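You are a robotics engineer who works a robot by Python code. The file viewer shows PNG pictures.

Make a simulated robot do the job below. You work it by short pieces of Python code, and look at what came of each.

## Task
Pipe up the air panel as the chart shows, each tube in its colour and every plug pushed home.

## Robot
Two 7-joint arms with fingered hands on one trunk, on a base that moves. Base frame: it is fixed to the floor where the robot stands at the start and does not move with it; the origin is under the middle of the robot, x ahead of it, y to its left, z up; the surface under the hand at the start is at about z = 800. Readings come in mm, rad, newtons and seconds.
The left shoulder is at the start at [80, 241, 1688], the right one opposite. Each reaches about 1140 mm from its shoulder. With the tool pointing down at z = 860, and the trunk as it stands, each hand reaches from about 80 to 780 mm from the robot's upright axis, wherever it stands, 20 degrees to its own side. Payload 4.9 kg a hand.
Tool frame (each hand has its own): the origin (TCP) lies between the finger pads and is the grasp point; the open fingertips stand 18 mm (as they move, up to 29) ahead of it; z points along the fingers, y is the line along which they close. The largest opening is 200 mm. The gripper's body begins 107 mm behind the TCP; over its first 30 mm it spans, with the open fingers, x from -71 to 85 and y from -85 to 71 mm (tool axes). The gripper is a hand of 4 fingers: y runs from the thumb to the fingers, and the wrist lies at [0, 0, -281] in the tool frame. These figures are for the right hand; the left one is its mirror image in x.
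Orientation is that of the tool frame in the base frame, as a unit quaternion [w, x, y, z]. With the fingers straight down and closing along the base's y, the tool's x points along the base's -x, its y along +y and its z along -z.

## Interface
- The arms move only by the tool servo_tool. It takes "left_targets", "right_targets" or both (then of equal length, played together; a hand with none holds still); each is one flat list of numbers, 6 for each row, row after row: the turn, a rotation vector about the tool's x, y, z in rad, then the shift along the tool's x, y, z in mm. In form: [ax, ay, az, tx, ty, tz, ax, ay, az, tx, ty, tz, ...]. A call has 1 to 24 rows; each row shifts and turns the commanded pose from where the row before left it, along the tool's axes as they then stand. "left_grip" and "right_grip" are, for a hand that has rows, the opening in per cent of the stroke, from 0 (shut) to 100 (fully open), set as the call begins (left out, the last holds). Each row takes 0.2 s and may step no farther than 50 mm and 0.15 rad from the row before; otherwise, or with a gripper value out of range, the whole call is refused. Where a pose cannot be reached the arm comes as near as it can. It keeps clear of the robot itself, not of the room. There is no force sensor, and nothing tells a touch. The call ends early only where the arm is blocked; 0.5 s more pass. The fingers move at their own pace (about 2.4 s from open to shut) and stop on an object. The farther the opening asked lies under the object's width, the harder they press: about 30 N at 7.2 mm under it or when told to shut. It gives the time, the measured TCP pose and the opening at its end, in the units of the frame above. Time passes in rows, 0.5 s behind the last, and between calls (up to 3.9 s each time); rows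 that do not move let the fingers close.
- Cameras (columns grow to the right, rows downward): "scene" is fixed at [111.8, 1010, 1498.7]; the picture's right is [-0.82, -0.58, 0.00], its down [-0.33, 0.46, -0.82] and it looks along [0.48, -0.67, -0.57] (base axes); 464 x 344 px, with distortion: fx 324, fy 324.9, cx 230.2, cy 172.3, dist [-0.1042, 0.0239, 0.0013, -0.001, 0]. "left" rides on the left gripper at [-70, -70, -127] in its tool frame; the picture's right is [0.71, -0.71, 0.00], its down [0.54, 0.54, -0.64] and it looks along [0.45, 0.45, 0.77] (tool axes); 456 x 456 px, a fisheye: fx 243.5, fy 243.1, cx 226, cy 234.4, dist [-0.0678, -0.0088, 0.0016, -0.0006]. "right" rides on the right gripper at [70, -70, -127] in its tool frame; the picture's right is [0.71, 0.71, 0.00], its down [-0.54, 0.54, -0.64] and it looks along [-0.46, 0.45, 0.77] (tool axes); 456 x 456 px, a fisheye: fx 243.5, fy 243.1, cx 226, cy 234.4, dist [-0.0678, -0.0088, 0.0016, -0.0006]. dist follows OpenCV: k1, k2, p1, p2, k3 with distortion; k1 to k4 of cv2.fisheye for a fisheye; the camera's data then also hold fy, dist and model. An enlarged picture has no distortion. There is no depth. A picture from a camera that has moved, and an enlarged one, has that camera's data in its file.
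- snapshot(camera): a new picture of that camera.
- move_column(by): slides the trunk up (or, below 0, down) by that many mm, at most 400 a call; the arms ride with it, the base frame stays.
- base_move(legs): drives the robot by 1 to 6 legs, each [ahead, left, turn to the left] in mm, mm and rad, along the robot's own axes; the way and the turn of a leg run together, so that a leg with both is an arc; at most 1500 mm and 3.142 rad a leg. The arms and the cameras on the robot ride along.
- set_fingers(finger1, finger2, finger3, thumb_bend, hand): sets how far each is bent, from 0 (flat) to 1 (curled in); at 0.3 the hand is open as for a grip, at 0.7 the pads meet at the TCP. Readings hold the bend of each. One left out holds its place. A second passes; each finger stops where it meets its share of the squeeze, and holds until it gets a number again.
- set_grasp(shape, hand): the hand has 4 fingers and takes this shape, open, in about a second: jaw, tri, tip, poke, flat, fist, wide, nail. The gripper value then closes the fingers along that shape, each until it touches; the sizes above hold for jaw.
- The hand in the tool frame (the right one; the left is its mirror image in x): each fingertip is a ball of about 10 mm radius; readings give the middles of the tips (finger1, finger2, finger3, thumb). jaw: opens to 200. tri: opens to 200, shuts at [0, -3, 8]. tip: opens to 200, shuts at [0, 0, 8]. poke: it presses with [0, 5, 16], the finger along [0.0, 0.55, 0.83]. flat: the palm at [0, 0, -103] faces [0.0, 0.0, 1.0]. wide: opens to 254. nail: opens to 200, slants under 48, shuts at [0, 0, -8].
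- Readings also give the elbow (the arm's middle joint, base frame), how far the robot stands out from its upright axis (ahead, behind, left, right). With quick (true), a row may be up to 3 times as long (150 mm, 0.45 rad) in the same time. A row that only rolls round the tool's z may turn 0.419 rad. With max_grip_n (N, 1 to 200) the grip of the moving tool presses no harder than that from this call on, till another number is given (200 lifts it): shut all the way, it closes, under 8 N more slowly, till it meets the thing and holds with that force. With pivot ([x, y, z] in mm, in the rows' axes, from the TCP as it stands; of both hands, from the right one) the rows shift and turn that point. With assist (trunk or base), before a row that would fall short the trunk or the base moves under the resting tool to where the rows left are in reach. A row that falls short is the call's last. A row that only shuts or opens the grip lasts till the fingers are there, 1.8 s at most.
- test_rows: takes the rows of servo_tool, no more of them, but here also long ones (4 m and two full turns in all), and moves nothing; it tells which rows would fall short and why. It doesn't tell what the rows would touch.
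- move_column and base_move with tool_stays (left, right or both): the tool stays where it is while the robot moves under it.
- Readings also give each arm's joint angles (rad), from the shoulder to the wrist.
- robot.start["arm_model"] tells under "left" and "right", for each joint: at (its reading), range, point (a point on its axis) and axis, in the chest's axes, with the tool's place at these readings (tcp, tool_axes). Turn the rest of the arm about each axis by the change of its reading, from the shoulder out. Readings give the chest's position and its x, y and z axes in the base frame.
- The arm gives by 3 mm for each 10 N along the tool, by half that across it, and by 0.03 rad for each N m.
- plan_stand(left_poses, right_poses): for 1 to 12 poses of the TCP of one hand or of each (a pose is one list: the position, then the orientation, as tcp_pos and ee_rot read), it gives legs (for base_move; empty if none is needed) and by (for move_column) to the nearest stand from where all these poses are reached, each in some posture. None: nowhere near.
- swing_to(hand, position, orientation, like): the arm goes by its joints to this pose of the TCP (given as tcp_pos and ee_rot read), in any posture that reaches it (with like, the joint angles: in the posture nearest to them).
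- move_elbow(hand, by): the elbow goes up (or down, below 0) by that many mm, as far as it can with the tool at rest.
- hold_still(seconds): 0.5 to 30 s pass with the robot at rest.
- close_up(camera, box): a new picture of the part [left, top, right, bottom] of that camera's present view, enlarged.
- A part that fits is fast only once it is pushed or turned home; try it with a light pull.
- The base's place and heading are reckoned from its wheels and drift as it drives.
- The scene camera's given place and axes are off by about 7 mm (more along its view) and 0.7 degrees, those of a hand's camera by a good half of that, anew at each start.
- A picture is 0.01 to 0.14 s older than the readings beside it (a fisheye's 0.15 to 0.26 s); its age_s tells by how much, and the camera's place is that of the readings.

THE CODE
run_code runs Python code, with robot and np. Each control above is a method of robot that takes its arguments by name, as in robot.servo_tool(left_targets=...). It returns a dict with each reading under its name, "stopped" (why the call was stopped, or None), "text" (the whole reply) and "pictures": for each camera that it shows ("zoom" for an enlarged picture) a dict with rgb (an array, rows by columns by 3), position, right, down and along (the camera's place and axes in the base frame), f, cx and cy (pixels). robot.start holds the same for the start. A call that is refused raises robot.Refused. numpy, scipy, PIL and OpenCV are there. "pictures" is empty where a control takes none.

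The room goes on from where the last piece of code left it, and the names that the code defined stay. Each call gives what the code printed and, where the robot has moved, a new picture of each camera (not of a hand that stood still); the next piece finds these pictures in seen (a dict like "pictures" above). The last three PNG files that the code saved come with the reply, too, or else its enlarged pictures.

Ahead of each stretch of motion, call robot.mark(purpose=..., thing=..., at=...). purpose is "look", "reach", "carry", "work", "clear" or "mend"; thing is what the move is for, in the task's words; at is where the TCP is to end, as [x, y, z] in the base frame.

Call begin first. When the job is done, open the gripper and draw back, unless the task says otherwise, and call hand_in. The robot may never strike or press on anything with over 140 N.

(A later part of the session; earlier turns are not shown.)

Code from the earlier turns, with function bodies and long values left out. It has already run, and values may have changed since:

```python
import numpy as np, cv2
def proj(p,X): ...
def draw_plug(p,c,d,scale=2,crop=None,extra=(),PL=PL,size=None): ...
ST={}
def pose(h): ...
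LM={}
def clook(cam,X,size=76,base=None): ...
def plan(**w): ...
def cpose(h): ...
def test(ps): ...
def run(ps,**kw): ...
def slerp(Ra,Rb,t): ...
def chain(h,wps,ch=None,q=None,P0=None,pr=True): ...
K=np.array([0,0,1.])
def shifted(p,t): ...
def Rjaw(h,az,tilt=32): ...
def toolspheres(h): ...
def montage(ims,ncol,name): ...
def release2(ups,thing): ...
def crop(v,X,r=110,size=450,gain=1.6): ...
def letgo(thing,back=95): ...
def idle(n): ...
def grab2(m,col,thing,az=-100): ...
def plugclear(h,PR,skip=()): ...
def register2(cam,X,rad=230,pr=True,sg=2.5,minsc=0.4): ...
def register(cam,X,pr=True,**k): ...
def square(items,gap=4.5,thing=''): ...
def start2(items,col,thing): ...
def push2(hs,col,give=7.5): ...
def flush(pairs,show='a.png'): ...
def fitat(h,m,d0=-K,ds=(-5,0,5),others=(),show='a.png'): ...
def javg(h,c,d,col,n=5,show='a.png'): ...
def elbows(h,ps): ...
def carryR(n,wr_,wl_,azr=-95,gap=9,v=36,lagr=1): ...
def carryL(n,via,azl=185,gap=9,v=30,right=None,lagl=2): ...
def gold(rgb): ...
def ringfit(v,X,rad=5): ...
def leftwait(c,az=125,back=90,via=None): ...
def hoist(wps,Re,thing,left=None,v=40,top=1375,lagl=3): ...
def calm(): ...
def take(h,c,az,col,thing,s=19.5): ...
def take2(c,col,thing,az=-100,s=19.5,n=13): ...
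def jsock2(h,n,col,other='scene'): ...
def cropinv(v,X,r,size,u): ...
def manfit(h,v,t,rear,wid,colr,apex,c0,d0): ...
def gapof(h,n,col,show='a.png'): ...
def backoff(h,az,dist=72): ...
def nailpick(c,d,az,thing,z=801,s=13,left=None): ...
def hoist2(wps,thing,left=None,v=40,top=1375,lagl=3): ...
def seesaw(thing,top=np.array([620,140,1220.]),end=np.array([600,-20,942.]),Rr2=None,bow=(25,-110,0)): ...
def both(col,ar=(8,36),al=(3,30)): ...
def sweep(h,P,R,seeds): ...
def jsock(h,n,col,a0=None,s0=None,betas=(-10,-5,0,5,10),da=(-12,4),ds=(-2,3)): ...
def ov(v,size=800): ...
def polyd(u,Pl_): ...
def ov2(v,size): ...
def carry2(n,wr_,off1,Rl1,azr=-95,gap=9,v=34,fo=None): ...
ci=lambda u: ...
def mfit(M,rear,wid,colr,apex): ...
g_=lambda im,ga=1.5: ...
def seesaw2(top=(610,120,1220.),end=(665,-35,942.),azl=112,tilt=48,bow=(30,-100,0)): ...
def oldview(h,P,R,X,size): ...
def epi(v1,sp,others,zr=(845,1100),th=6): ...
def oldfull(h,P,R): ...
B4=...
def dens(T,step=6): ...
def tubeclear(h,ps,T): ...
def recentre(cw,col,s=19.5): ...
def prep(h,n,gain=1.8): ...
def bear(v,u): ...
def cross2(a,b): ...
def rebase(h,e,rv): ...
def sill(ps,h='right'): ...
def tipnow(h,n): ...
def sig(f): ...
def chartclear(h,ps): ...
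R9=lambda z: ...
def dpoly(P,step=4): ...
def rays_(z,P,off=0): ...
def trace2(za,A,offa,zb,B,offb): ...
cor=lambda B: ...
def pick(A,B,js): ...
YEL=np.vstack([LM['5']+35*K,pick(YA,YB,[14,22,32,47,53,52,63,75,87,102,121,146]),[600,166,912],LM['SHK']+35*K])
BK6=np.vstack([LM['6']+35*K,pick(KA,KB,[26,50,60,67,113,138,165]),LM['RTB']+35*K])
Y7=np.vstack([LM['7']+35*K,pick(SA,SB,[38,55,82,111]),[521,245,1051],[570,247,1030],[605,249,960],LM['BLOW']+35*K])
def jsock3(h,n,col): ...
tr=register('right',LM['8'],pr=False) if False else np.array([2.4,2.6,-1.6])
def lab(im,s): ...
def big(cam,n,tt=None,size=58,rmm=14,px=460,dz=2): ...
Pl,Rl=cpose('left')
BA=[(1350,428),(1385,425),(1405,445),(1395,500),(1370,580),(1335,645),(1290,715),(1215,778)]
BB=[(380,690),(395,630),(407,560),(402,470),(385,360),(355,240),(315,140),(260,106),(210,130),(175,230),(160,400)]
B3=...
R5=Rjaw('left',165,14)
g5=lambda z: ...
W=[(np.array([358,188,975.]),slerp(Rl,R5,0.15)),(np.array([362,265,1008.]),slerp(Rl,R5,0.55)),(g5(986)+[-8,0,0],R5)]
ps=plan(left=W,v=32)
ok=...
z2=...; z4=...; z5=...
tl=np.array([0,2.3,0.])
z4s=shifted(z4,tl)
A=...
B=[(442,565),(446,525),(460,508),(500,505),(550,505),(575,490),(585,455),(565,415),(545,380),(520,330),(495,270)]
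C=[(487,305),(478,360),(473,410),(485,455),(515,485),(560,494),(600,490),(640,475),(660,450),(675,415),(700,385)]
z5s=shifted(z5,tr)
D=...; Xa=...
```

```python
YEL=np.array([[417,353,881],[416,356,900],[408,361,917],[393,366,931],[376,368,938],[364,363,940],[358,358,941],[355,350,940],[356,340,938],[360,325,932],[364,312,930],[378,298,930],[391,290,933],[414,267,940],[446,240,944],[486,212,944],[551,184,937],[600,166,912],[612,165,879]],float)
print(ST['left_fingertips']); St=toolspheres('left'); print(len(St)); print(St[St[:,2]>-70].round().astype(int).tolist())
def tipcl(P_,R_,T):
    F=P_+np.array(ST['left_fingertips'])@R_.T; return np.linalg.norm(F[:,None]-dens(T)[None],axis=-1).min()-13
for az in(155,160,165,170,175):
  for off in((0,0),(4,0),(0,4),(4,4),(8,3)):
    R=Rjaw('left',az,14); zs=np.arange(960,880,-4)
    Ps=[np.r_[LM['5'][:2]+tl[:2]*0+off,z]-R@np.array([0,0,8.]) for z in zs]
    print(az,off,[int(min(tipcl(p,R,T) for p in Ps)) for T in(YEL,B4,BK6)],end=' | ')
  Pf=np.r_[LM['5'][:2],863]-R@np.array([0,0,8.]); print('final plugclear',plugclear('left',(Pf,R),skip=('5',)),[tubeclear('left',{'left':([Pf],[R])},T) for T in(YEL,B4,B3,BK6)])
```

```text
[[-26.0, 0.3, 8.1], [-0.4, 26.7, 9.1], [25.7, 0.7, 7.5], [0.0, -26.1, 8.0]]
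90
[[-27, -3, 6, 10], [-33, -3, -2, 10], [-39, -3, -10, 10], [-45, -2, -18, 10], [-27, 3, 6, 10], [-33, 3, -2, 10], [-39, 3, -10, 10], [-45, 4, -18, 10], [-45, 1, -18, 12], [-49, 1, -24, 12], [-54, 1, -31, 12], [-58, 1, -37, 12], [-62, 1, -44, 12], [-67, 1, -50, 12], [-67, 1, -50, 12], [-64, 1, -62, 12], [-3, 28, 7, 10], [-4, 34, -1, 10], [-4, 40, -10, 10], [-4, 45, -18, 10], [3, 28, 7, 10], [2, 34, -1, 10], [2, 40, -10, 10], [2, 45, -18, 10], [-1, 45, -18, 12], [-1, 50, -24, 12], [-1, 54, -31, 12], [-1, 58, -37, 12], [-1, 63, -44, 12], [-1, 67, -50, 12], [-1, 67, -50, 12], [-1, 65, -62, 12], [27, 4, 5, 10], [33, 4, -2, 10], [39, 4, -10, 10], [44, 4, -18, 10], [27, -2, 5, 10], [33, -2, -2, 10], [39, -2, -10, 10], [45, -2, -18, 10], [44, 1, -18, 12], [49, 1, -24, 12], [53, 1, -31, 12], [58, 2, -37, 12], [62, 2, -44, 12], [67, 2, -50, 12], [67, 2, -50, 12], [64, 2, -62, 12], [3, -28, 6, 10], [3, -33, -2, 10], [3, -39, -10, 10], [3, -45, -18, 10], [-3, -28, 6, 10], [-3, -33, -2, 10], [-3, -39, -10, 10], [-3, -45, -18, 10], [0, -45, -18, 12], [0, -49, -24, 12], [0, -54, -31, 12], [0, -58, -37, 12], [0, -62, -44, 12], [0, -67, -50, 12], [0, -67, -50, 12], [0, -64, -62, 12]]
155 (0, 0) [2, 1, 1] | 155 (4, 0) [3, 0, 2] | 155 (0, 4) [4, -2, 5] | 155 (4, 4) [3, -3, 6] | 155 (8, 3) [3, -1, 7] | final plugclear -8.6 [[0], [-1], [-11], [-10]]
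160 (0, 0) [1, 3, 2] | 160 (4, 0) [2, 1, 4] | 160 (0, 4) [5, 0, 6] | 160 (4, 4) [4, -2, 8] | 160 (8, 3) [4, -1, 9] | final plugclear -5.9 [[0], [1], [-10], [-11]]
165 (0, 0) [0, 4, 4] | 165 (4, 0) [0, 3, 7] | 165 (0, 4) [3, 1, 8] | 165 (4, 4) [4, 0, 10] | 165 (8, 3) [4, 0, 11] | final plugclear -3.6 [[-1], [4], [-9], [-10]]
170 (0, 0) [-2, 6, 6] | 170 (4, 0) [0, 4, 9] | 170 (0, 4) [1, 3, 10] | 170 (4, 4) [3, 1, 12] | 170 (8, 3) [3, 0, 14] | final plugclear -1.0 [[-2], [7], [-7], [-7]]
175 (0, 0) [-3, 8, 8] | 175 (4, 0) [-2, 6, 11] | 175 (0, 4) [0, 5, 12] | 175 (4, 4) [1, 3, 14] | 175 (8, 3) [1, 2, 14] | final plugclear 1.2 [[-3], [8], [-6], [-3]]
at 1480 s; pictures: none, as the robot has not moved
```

```python
P0,R0=cpose('left'); e=pose('left')[0]-P0; tl=np.array([0,2.3,0.])
def at5(z,az,tilt,off=(0,0)):
    R=Rjaw('left',az,tilt); return np.r_[LM['5'][:2]+off,z]-R@np.array([0,0,8.])+tl-e,R
W=[at5(958,163,12,(1,3)),at5(930,163,11,(2,3)),at5(902,165,10,(1,2))]
ps=plan(left=W,v=18); print(test(ps),len(ps['left'][0])); pe={'left':(ps['left'][0]+e-tl,ps['left'][1])}
for nm,T in (('YEL',YEL),('BK6',BK6),('B3',B3),('B4',B4)): print(nm,tubeclear('left',pe,T),[int(tipcl(p,r,T)) for p,r in zip(*pe['left'])])
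robot.mark(purpose='mend',thing='yellow tube 5-SHAKER: plug in port 5 stands 2 mm proud',at=g5(866).tolist()); run(ps)
z2=robot.close_up(camera='scene',box=[215,135,335,255])['pictures']['zoom']; z4=robot.close_up(camera='left',box=[130,120,330,320])['pictures']['zoom']
z5=robot.close_up(camera='right',box=[130,220,250,340])['pictures']['zoom']
montage([R9(z2),R9(z4)],2,'b.png'); montage([R9(z5)],1,'c.png')
```

```text
every row is in reach 7
YEL [33, 27, 17, 5, 2, -5, -8] [33, 28, 17, 7, 3, 7, 9]
BK6 [30, 25, 18, 11, 4, 0, -1] [30, 26, 21, 15, 9, 8, 7]
B3 [0, -8, -8, -12, -12, -8, -6] [31, 32, 33, 39, 42, 39, 39]
B4 [36, 29, 17, 11, 6, 3, 3] [38, 31, 19, 13, 9, 6, 6]
left at [414.6 357.6 912.4] err [-2.8  1.6  0.8] [-3.  2. -2.] q [0.855, 1.388, -2.368, 2.311, 0.651, -1.141, 0.717] t 1481.7
at 1482 s; pictures: scene, left, b.png, c.png
```

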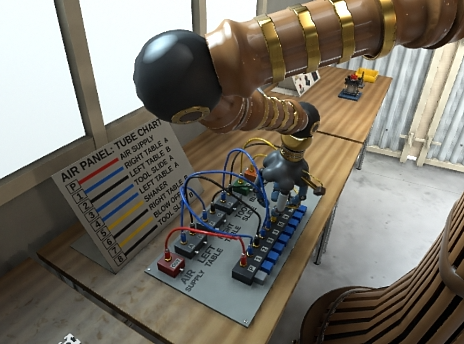

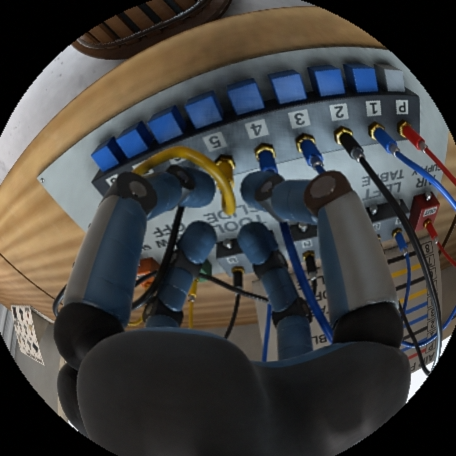

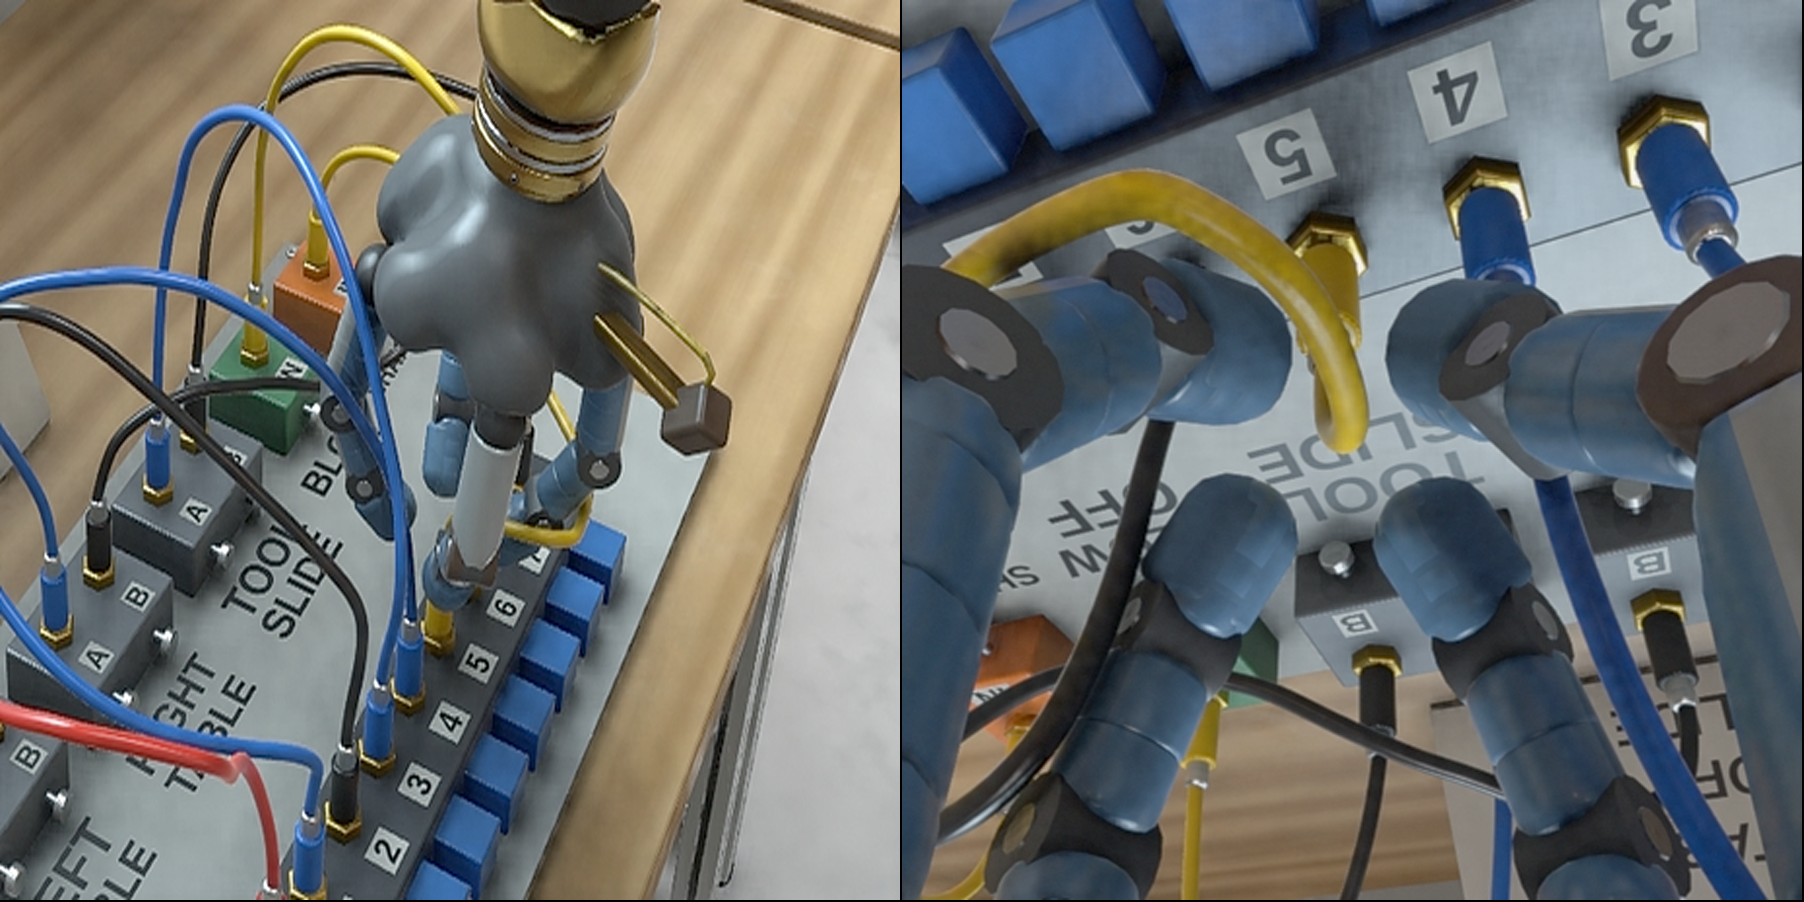

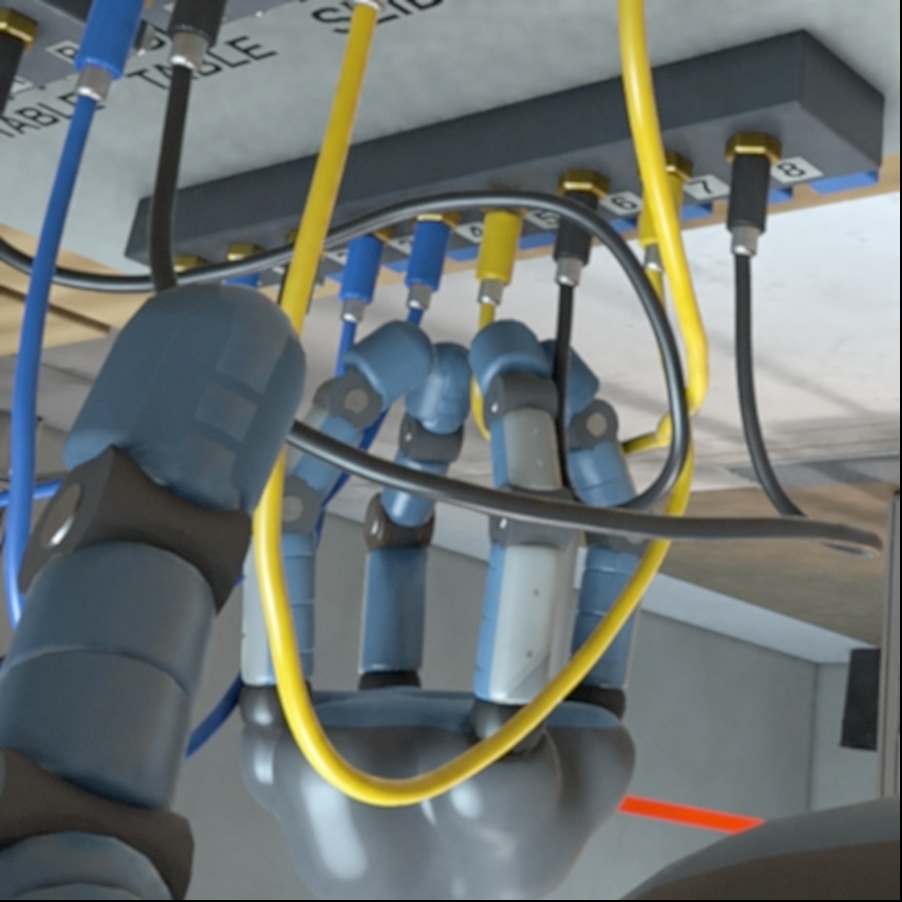

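```python
ims=[]
for n,g in(('3',0),('4',0),('5',2)):
    v=clook('left',LM[n]+[0,0,10],76); ims.append(g_(draw_plug(shifted(v,tl),LM[n]+g*K,-K,3,24,size=600,extra=[LM[n]])))
montage(ims,3,'a.png')
```

```text
at 1482 s; pictures: a.png
```

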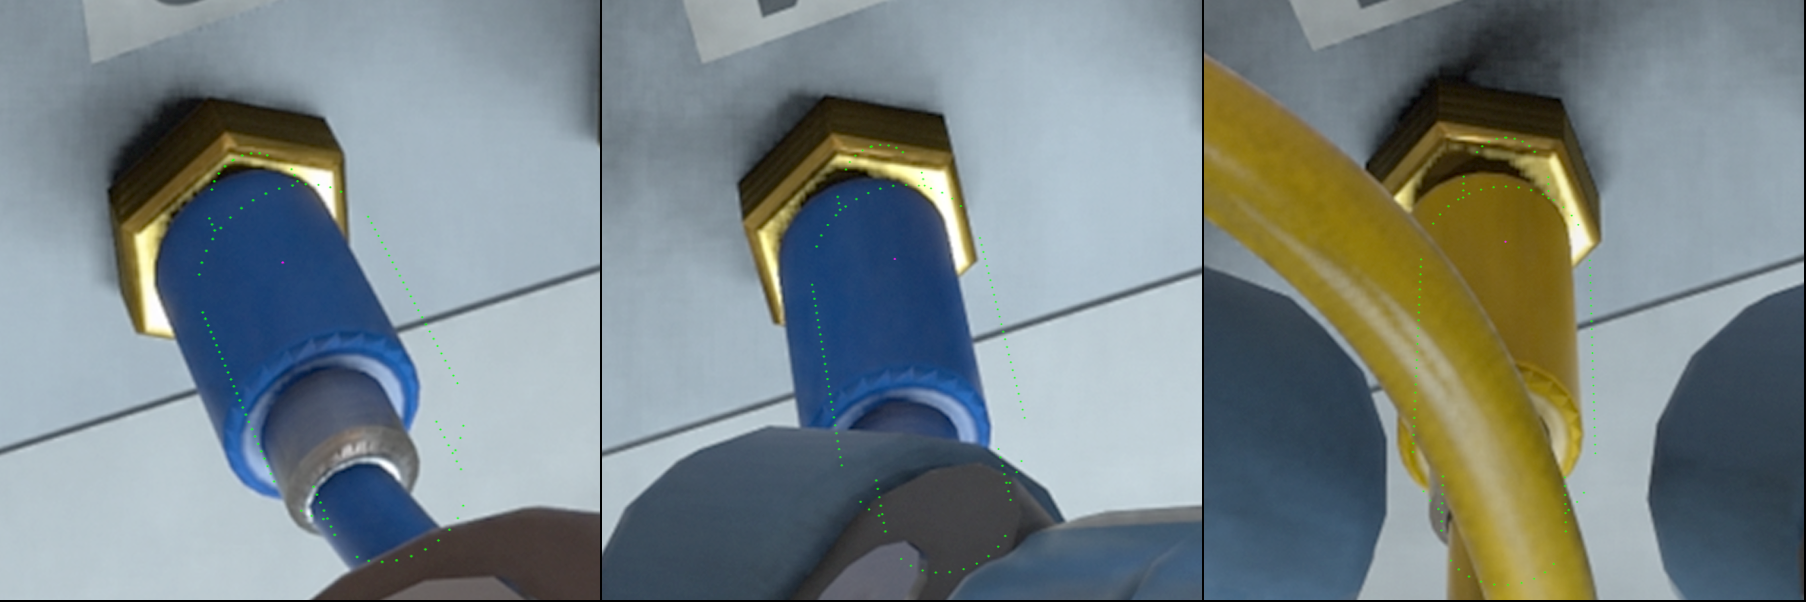

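```python
from scipy.optimize import least_squares
VV={n:clook('left',LM[n]+[0,0,10],76) for n in('3','4','5')}
obs={}
for n,o in(('3',(-42,-15)),('4',(-32,-10)),('5',(-17,-13))):
    v=shifted(VV[n],tl); X=LM[n]+(2 if n=='5' else 0)*K; sc=(24*v['f']/np.linalg.norm(X+10*K-v['position']))/300
    obs[n]=(X,proj(v,X)+np.array(o)*sc); print(n,sc)
f=lambda t: np.r_[np.concatenate([(proj(shifted(VV[n],t),X)-u)/1.5 for n,(X,u) in obs.items()]),(t-[0,1.5,0])/2.0]
r=least_squares(f,tl); print(r.x.round(1),r.fun.round(1)); t5=r.x
montage([g_(draw_plug(shifted(VV[n],t5),obs[n][0],-K,3,24,size=600,extra=[LM[n]])) for n in VV],3,'a.png')
p_,R_=pose('left'); print('tips centre - socket',(p_+R_@np.array(ST['left_fingertips']).mean(0)-t5-LM['5']).round(1))
```

```text
3 0.39905079647707054
4 0.4772204083711939
5 0.5139410724125343
[ 0.7  0.3 -3.7] [ 0.5  1.3  0.9 -0.6 -1.3 -0.4  0.4 -0.6 -1.8]
tips centre - socket [-1.3  3.3 63.8]
at 1482 s; pictures: a.png
```

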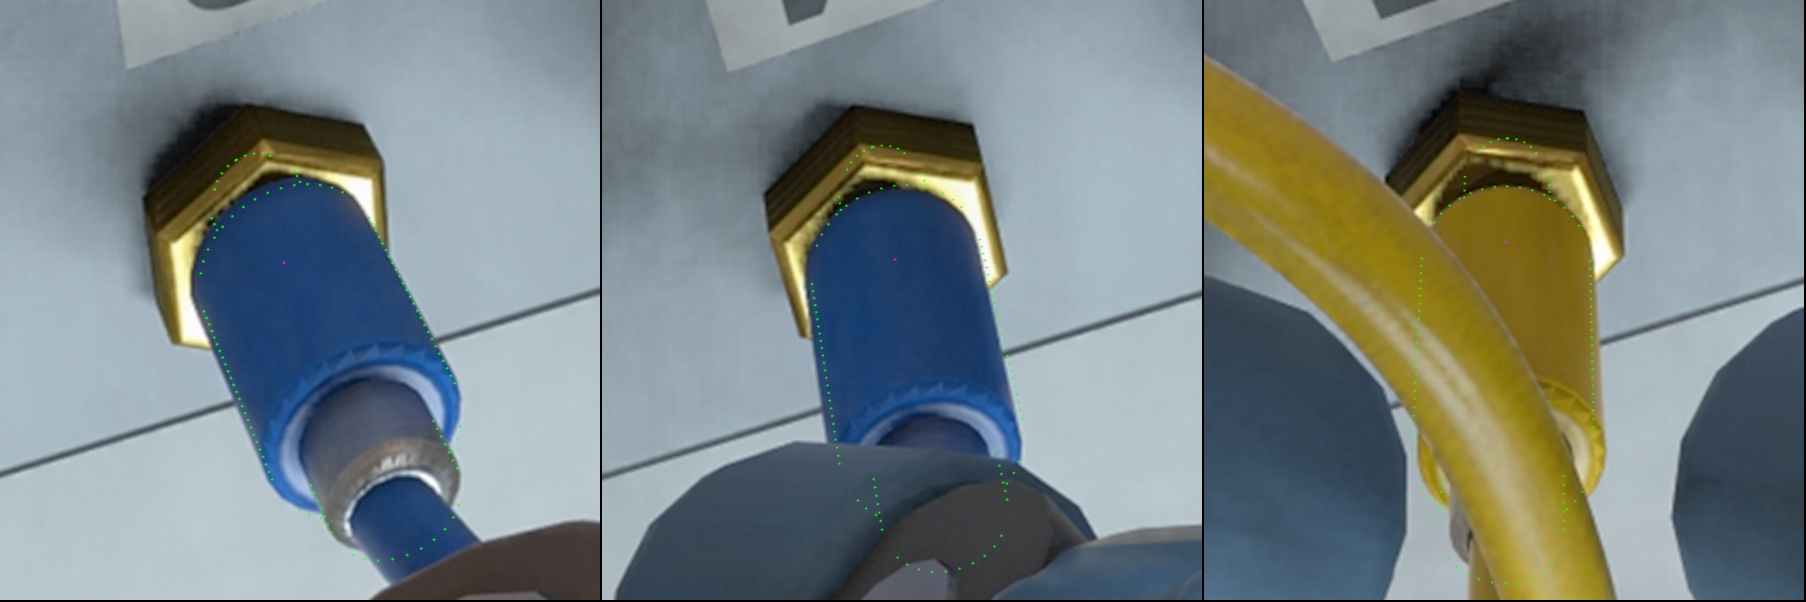

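```python
tl=np.array([0,0.6,-2.0]); e=pose('left')[0]-cpose('left')[0]
W=[at5(886,175,10,(0,1)),at5(865.5,180,10)]
ps=plan(left=W,v=12); print(test(ps),len(ps['left'][0])); pe={'left':(ps['left'][0]+e-tl,ps['left'][1])}
print([plugclear('left',(p,r),skip=('5',)) for p,r in zip(*pe['left'])])
for nm,T in (('BK6',BK6),('B3',B3),('B4',B4)): print(nm,tubeclear('left',pe,T))
run(ps)
z2=robot.close_up(camera='scene',box=[245,170,315,240])['pictures']['zoom']; z4=robot.close_up(camera='left',box=[150,130,310,290])['pictures']['zoom']
z5=robot.close_up(camera='right',box=[160,225,236,301])['pictures']['zoom']
montage([R9(z2),R9(z4)],2,'b.png'); montage([R9(z5)],1,'c.png')
```

```text
every row is in reach 6
[18.2, 13.8, 7.7, 5.2, 4.1, 3.9]
BK6 [-1, 0, 2, 4, 5, 5]
B3 [-7, -6, -5, -7, -10, -10]
B4 [3, 4, 5, 6, 9, 8]
left at [414.4 352.2 871.2] err [-3.5  0.1  0.6] [-2.  2. -3.] q [0.883, 1.244, -2.367, 2.225, 0.595, -1.236, 0.901] t 1483.0
at 1483 s; pictures: scene, left, b.png, c.png
```

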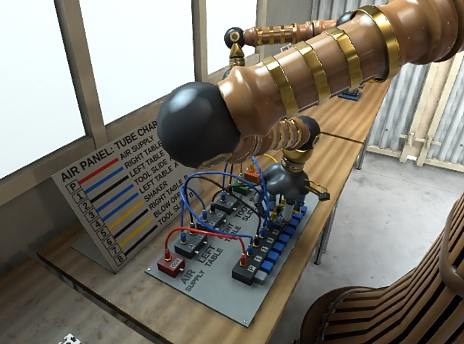

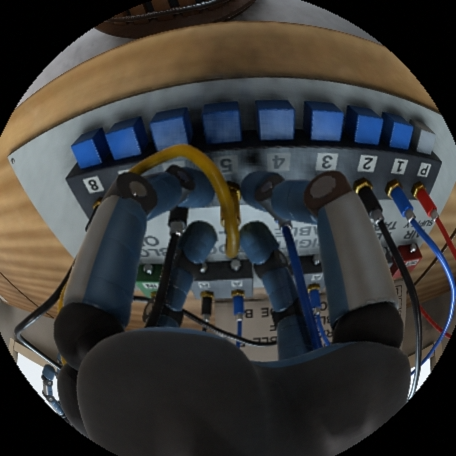

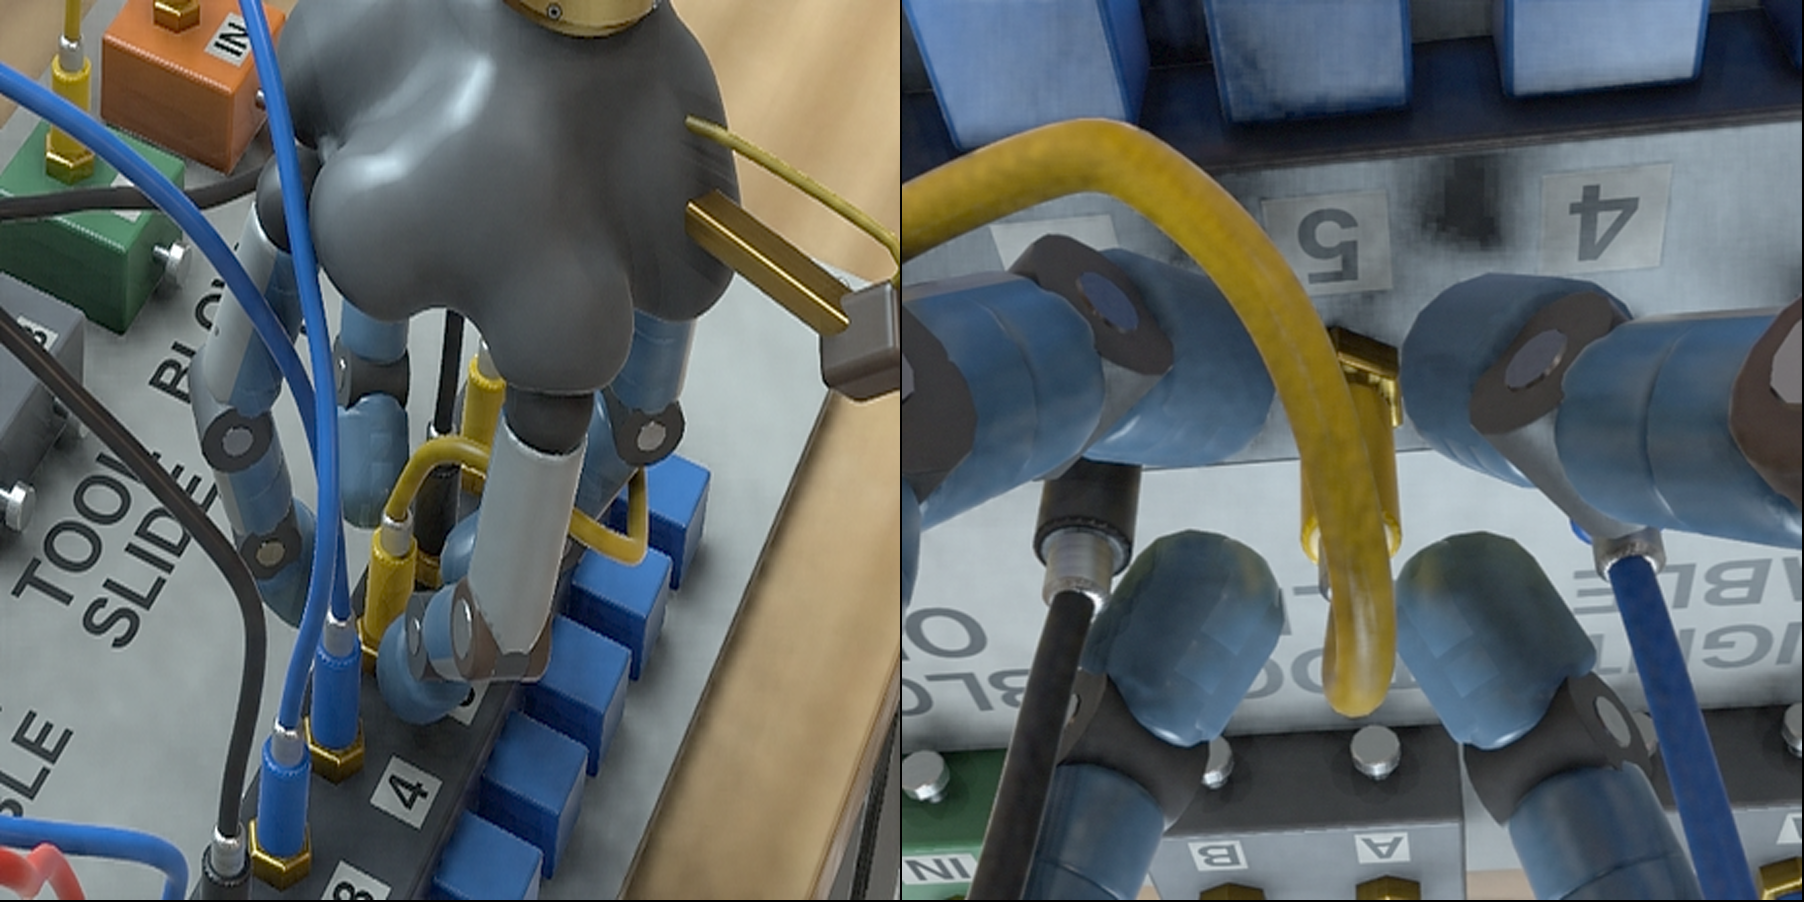

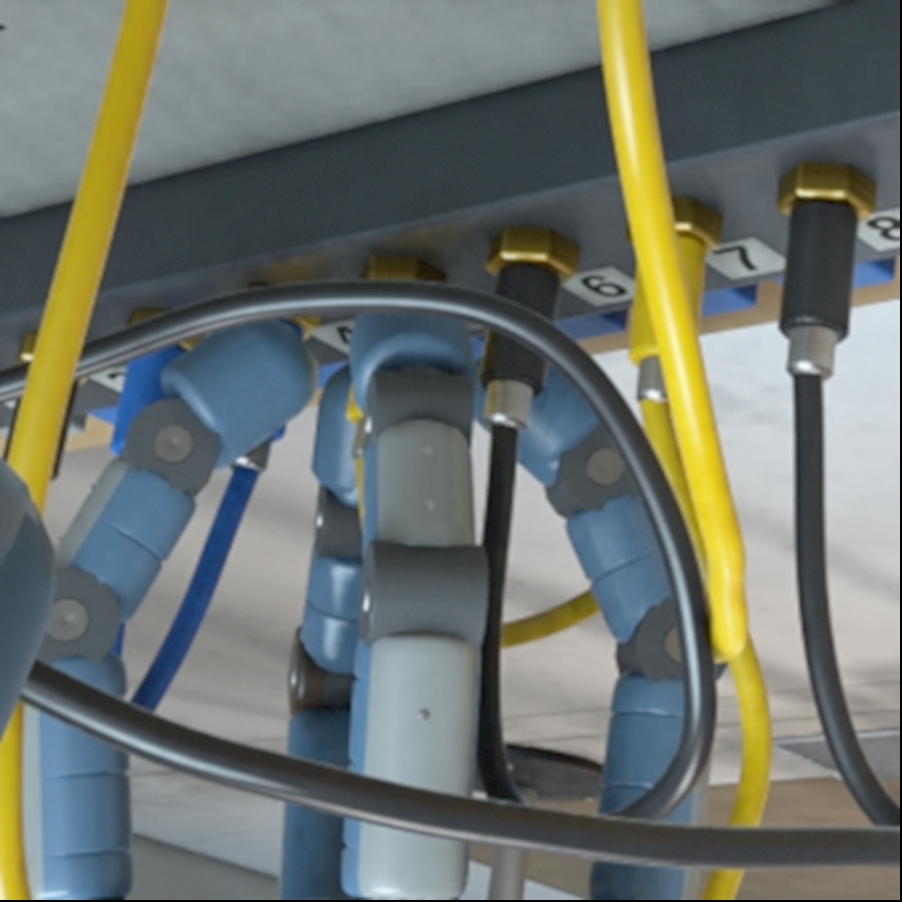

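```python
p_,R_=pose('left'); F=p_+np.array(ST['left_fingertips'])@R_.T
vL=clook('left',LM['5']+[0,0,18],76); vS=clook('scene',LM['5']+[0,0,18],58); vR=shifted(clook('right',LM['5']+[0,0,18],76),tr)
def tipsov(v,F,X,rmm=42,size=620):
    D=np.linalg.norm(X-v['position']); r=int(rmm*v['f']/D); im=crop(v,X,r=r,size=size).copy(); u0=proj(v,X).round(); k=size/(2*r); to=lambda Y:tuple(np.round((proj(v,Y)-u0)*k+(size-1)/2).astype(int).tolist())
    for f_ in F: cv2.circle(im,to(f_),int(10*v['f']/np.linalg.norm(f_-v['position'])*k),(0,255,0),1)
    for n in('4','5','6'):
        g=2*(n=='5'); cv2.line(im,to(LM[n]),to(LM[n]+(34.5+g)*K),(255,0,255),1); cv2.circle(im,to(LM[n]+(26+g)*K),3,(255,0,255),1)
    return im
tt=np.array([0,1.6,-2.0]); print((F.mean(0)-tt-LM['5']).round(1))
montage([tipsov(shifted(vL,tt),F-tt,LM['5']+18*K,rmm=30),tipsov(vS,F-tt,LM['5']+18*K),tipsov(vR,F-tt,LM['5']+18*K)],3,'a.png')
```

```text
[-0.6 -2.6 20.9]
at 1483 s; pictures: a.png
```

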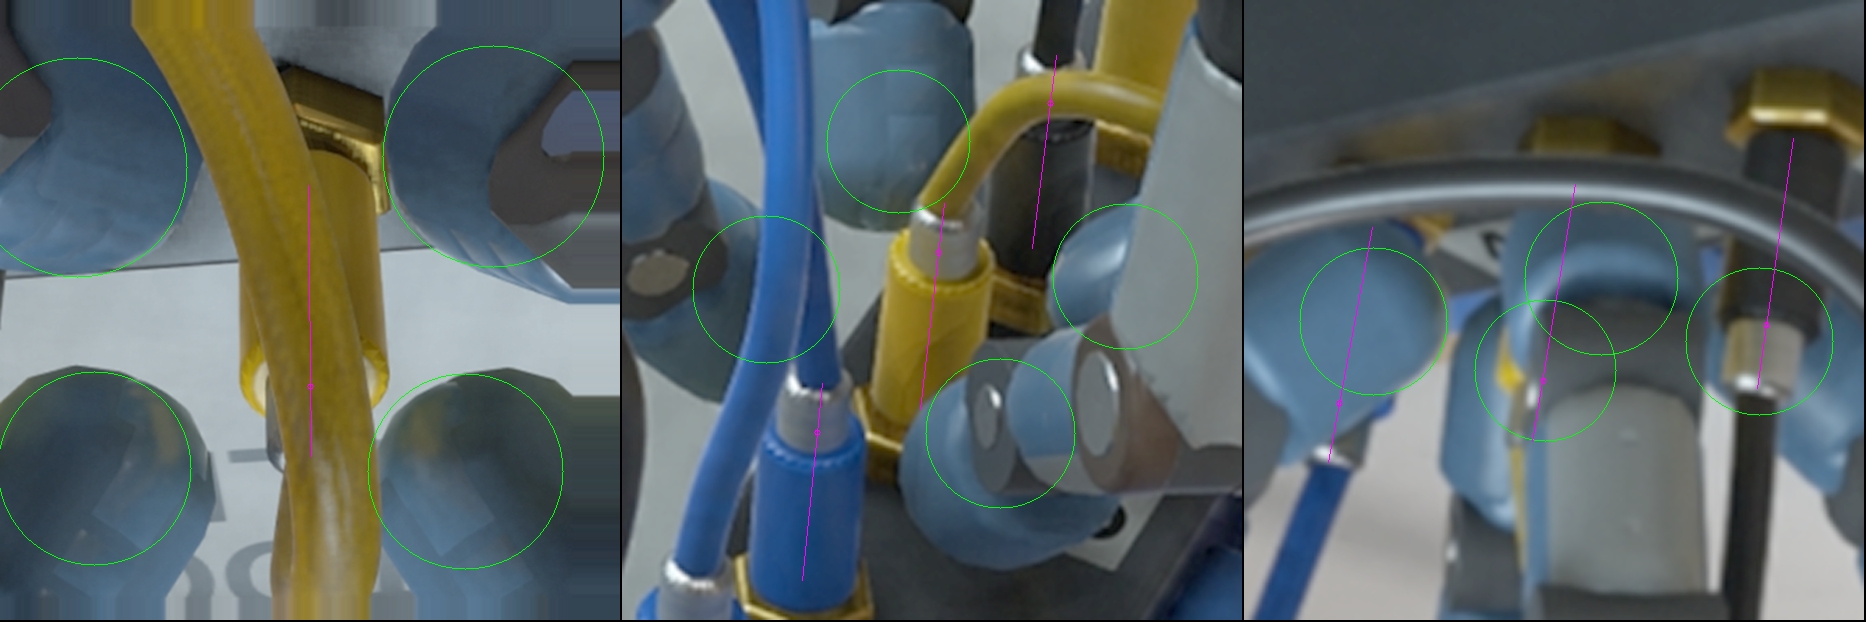

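```python
P0,R0=cpose('left'); e1=pose('left')[0]-P0; a=P0+[0.2,1.8,0]
robot.mark(purpose='work',thing='yellow tube 5-SHAKER: push plug home in port 5',at=(pose('left')[0]+[0,2,-2]).tolist())
run({'left':(np.array([P0,a,a,a,a,a,a,a]),np.array([R0]*8))},left_grip=0,max_grip_n=30)
print('offset change',(pose('left')[0]-a-e1).round(1),ST['left_fingertips'],ST['left_gripper_width'])
vL=clook('left',LM['5']+[0,0,18],76); vS=clook('scene',LM['5']+[0,0,18],58); vR=shifted(clook('right',LM['5']+[0,0,18],76),tr)
p_,R_=pose('left'); F=p_+np.array(ST['left_fingertips'])@R_.T; print((F.mean(0)-tt-LM['5']).round(1))
montage([tipsov(shifted(vL,tt),F-tt,LM['5']+18*K,rmm=30),tipsov(vS,F-tt,LM['5']+18*K),tipsov(vR,F-tt,LM['5']+18*K)],3,'a.png')
```

```text
left at [415.2 353.9 870.7] err [-2.9  0.   0.1] [-2.  2. -3.] q [0.887, 1.246, -2.37, 2.225, 0.593, -1.234, 0.901] t 1484.8
offset change [ 0.6 -0.1 -0.5] [[-13.5, -0.3, 8.1], [-0.1, 12.2, 10.0], [13.5, 0.1, 7.9], [-0.8, -13.8, 8.4]] 8.0
[-0.4 -0.7 19.9]
at 1485 s; pictures: scene, left, a.png
```

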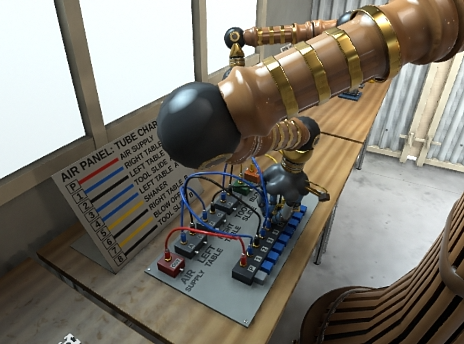

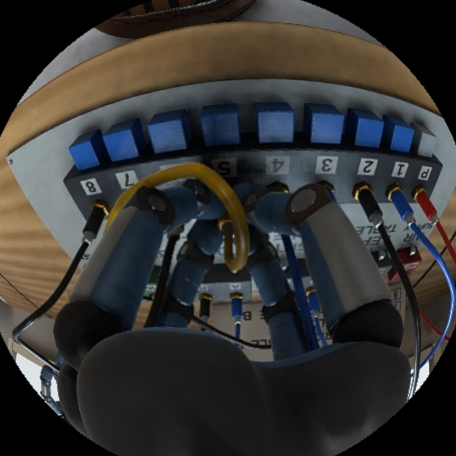

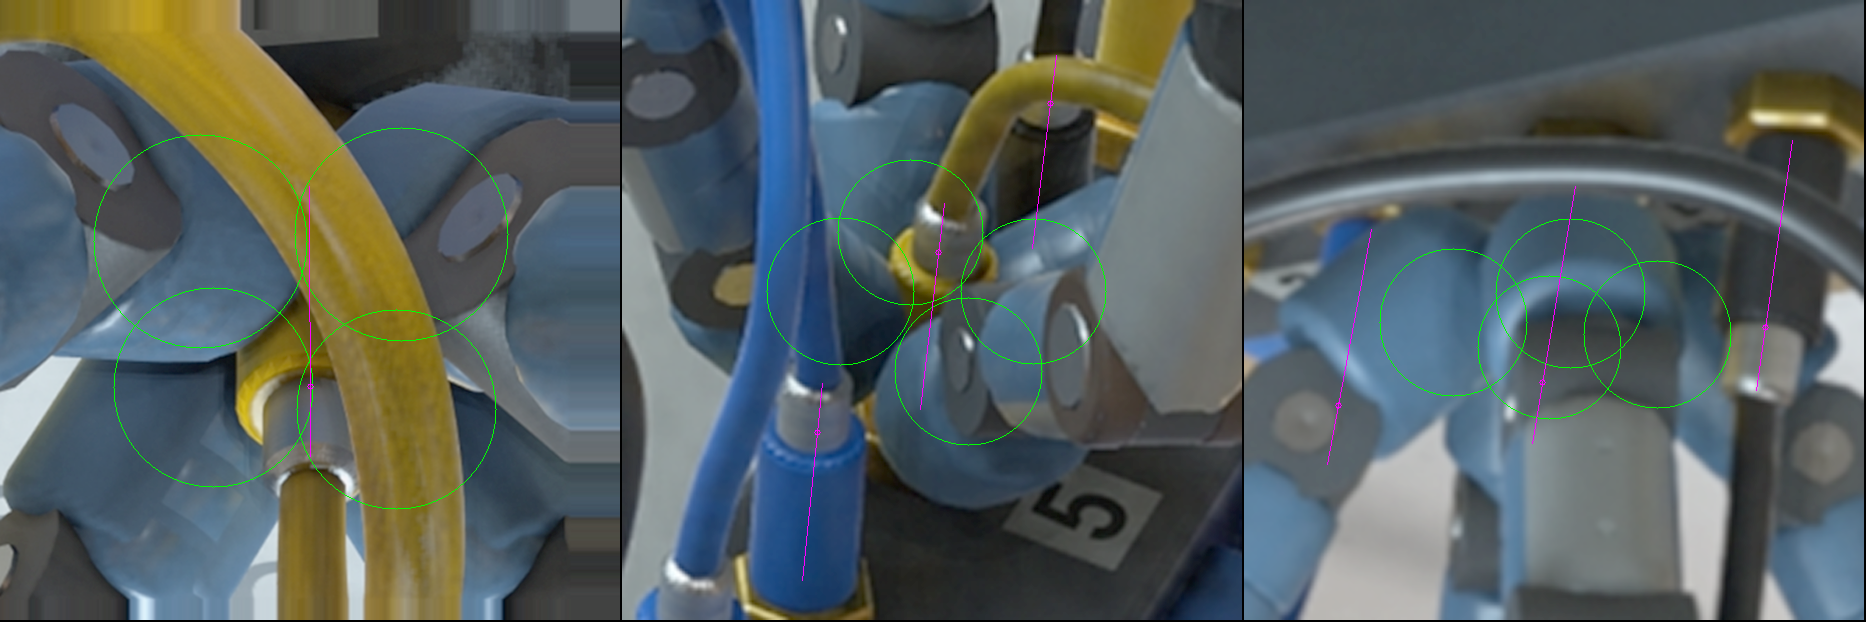

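```python
P0,R0=cpose('left'); z0=pose('left')[0].copy(); a=P0+[1.0,0,0]; dd=np.array([0.9,0,-12.0])
W=[P0,a]+[a+f*dd for f in(0.15,0.35,0.55,0.75,0.9,1)]
run({'left':(np.array(W),np.array([R0]*len(W)))},left_grip=0,max_grip_n=30)
print('moved',(pose('left')[0]-z0).round(1),'give',(pose('left')[0]-cpose('left')[0]-e1).round(1),ST['left_fingertips'])
vL=clook('left',LM['5']+[0,0,18],76); vS=clook('scene',LM['5']+[0,0,18],58); vR=shifted(clook('right',LM['5']+[0,0,18],76),tr)
p_,R_=pose('left'); F=p_+np.array(ST['left_fingertips'])@R_.T; print((F.mean(0)-tt-LM['5']).round(1))
montage([tipsov(shifted(vL,tt),F-tt,LM['5']+18*K,rmm=30),tipsov(vS,F-tt,LM['5']+18*K),tipsov(vR,F-tt,LM['5']+18*K)],3,'a.png')
```

```text
left at [417.1 354.4 866.5] err [-2.9  0.5  7.9] [ 0.  3. -7.] q [0.878, 1.243, -2.374, 2.206, 0.595, -1.22, 0.897] t 1486.5
moved [ 1.9  0.5 -4.2] give [0.6 0.4 7.3] [[-13.4, 0.9, 6.6], [-0.1, 12.2, 10.0], [12.9, 0.5, 8.5], [0.6, -13.4, 7.2]]
[ 1.9 -0.4 16.3]
at 1487 s; pictures: scene, left, a.png
```

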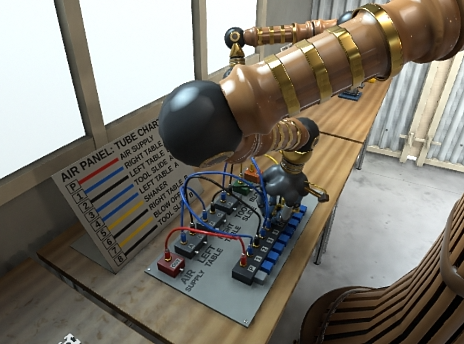

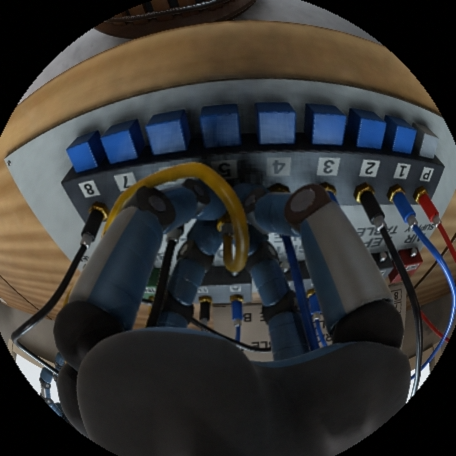

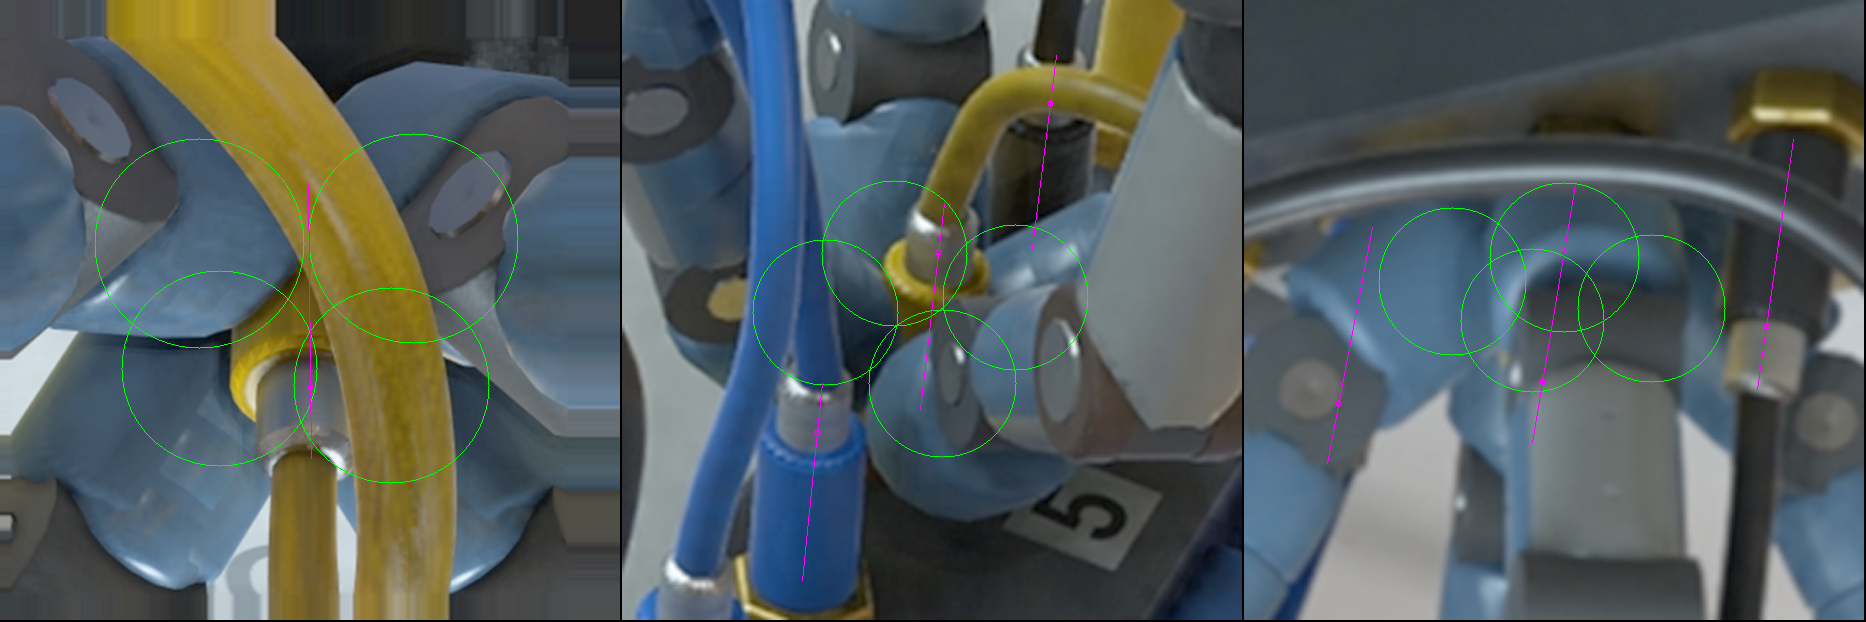

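```python
release2({'left':6.0},'yellow tube 5-SHAKER')
vL=clook('left',LM['5']+[0,0,14],76); vS=clook('scene',LM['5']+[0,0,14],58)
montage([g_(draw_plug(shifted(vL,tt),LM['5'],-K,3,27,size=600)),g_(draw_plug(vS,LM['5'],-K,3,27,size=600)),g_(draw_plug(clook('scene',LM['4']+[0,0,14],58),LM['4'],-K,3,27,size=600))],3,'a.png')
```

```text
left at [417.2 354.4 866.9] err [-2.8  0.5  2.3] [-1.  5. -5.] q [0.88, 1.244, -2.372, 2.21, 0.599, -1.222, 0.897] t 1487.1
left at [418.1 354.  864.5] err [-1.9  0.1 -0.1] [-3.  4. -5.] q [0.881, 1.241, -2.375, 2.204, 0.59, -1.218, 0.897] t 1488.4
at 1488 s; pictures: scene, left, a.png
```

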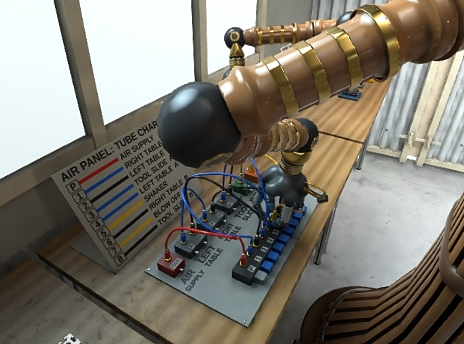

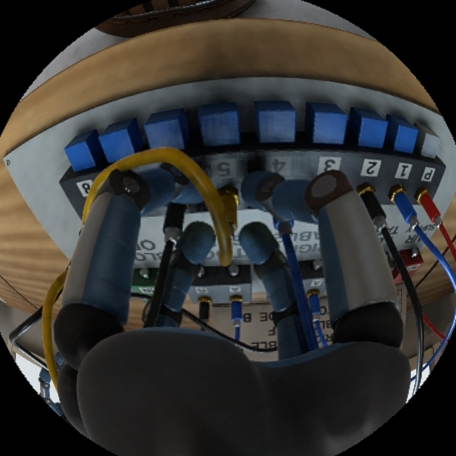

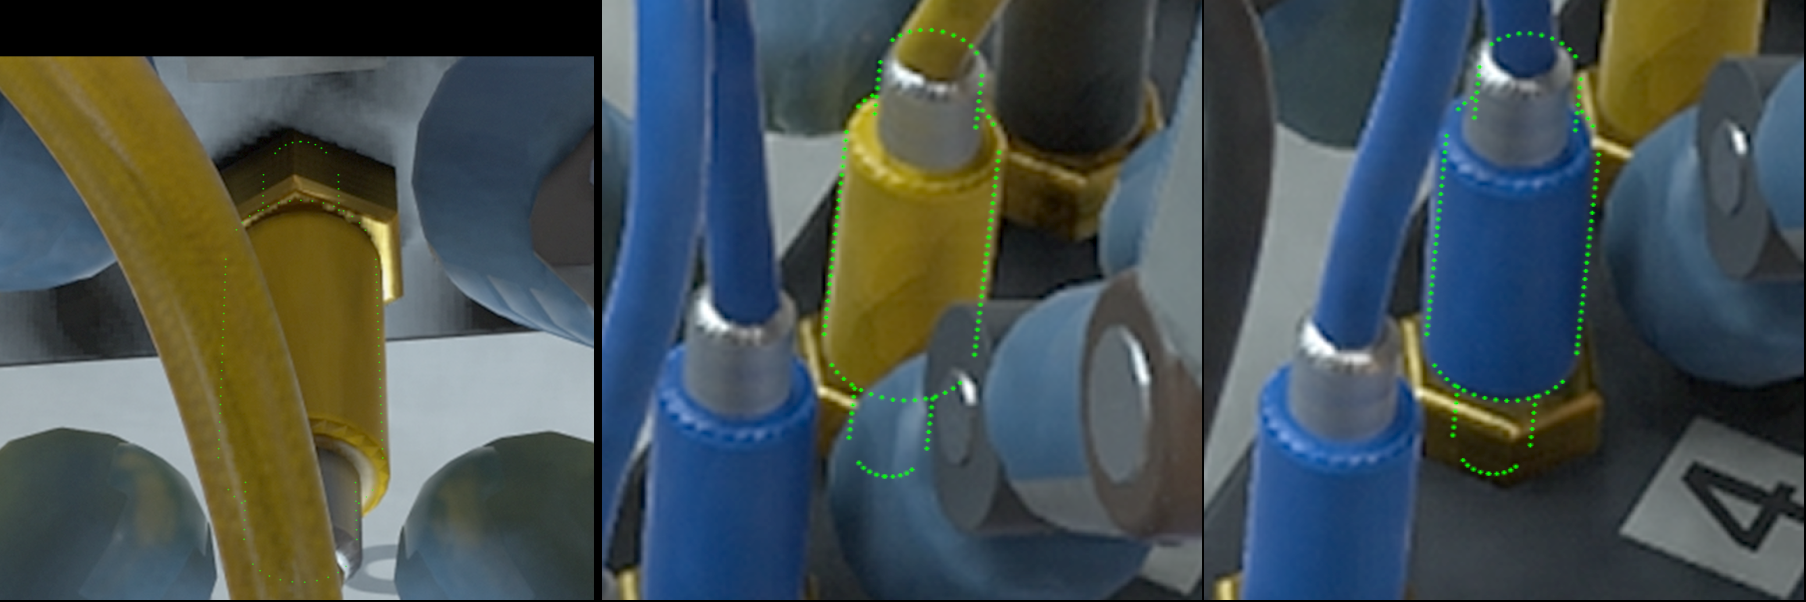

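```python
e=pose('left')[0]-cpose('left')[0]; tl=np.array([0,1.4,-2.0])
W=[at5(886,175,9,(1,1)),at5(904,166,8,(2,2))]
ps=plan(left=W,v=14); print(test(ps),len(ps['left'][0])); pe={'left':(ps['left'][0]+e-tl,ps['left'][1])}
print([plugclear('left',(p,r)) for p,r in zip(*pe['left'])])
robot.mark(purpose='clear',thing='yellow tube 5-SHAKER',at=g5(990).tolist()); run(ps)
z2=robot.close_up(camera='scene',box=[215,135,335,255])['pictures']['zoom']; z4=robot.close_up(camera='left',box=[60,110,300,350])['pictures']['zoom']
z5=robot.close_up(camera='right',box=[130,220,250,340])['pictures']['zoom']
montage([R9(z2),R9(z4)],2,'b.png'); montage([R9(z5)],1,'c.png')
```

```text
every row is in reach 6
[3.2, 3.0, 4.0, 6.4, 12.7, 16.1]
left at [417.1 357.2 910.4] err [-2.3  0.5  0.4] [-3. -1.  3.] q [0.845, 1.386, -2.349, 2.288, 0.707, -1.143, 0.709] t 1489.9
at 1490 s; pictures: scene, left, b.png, c.png
```

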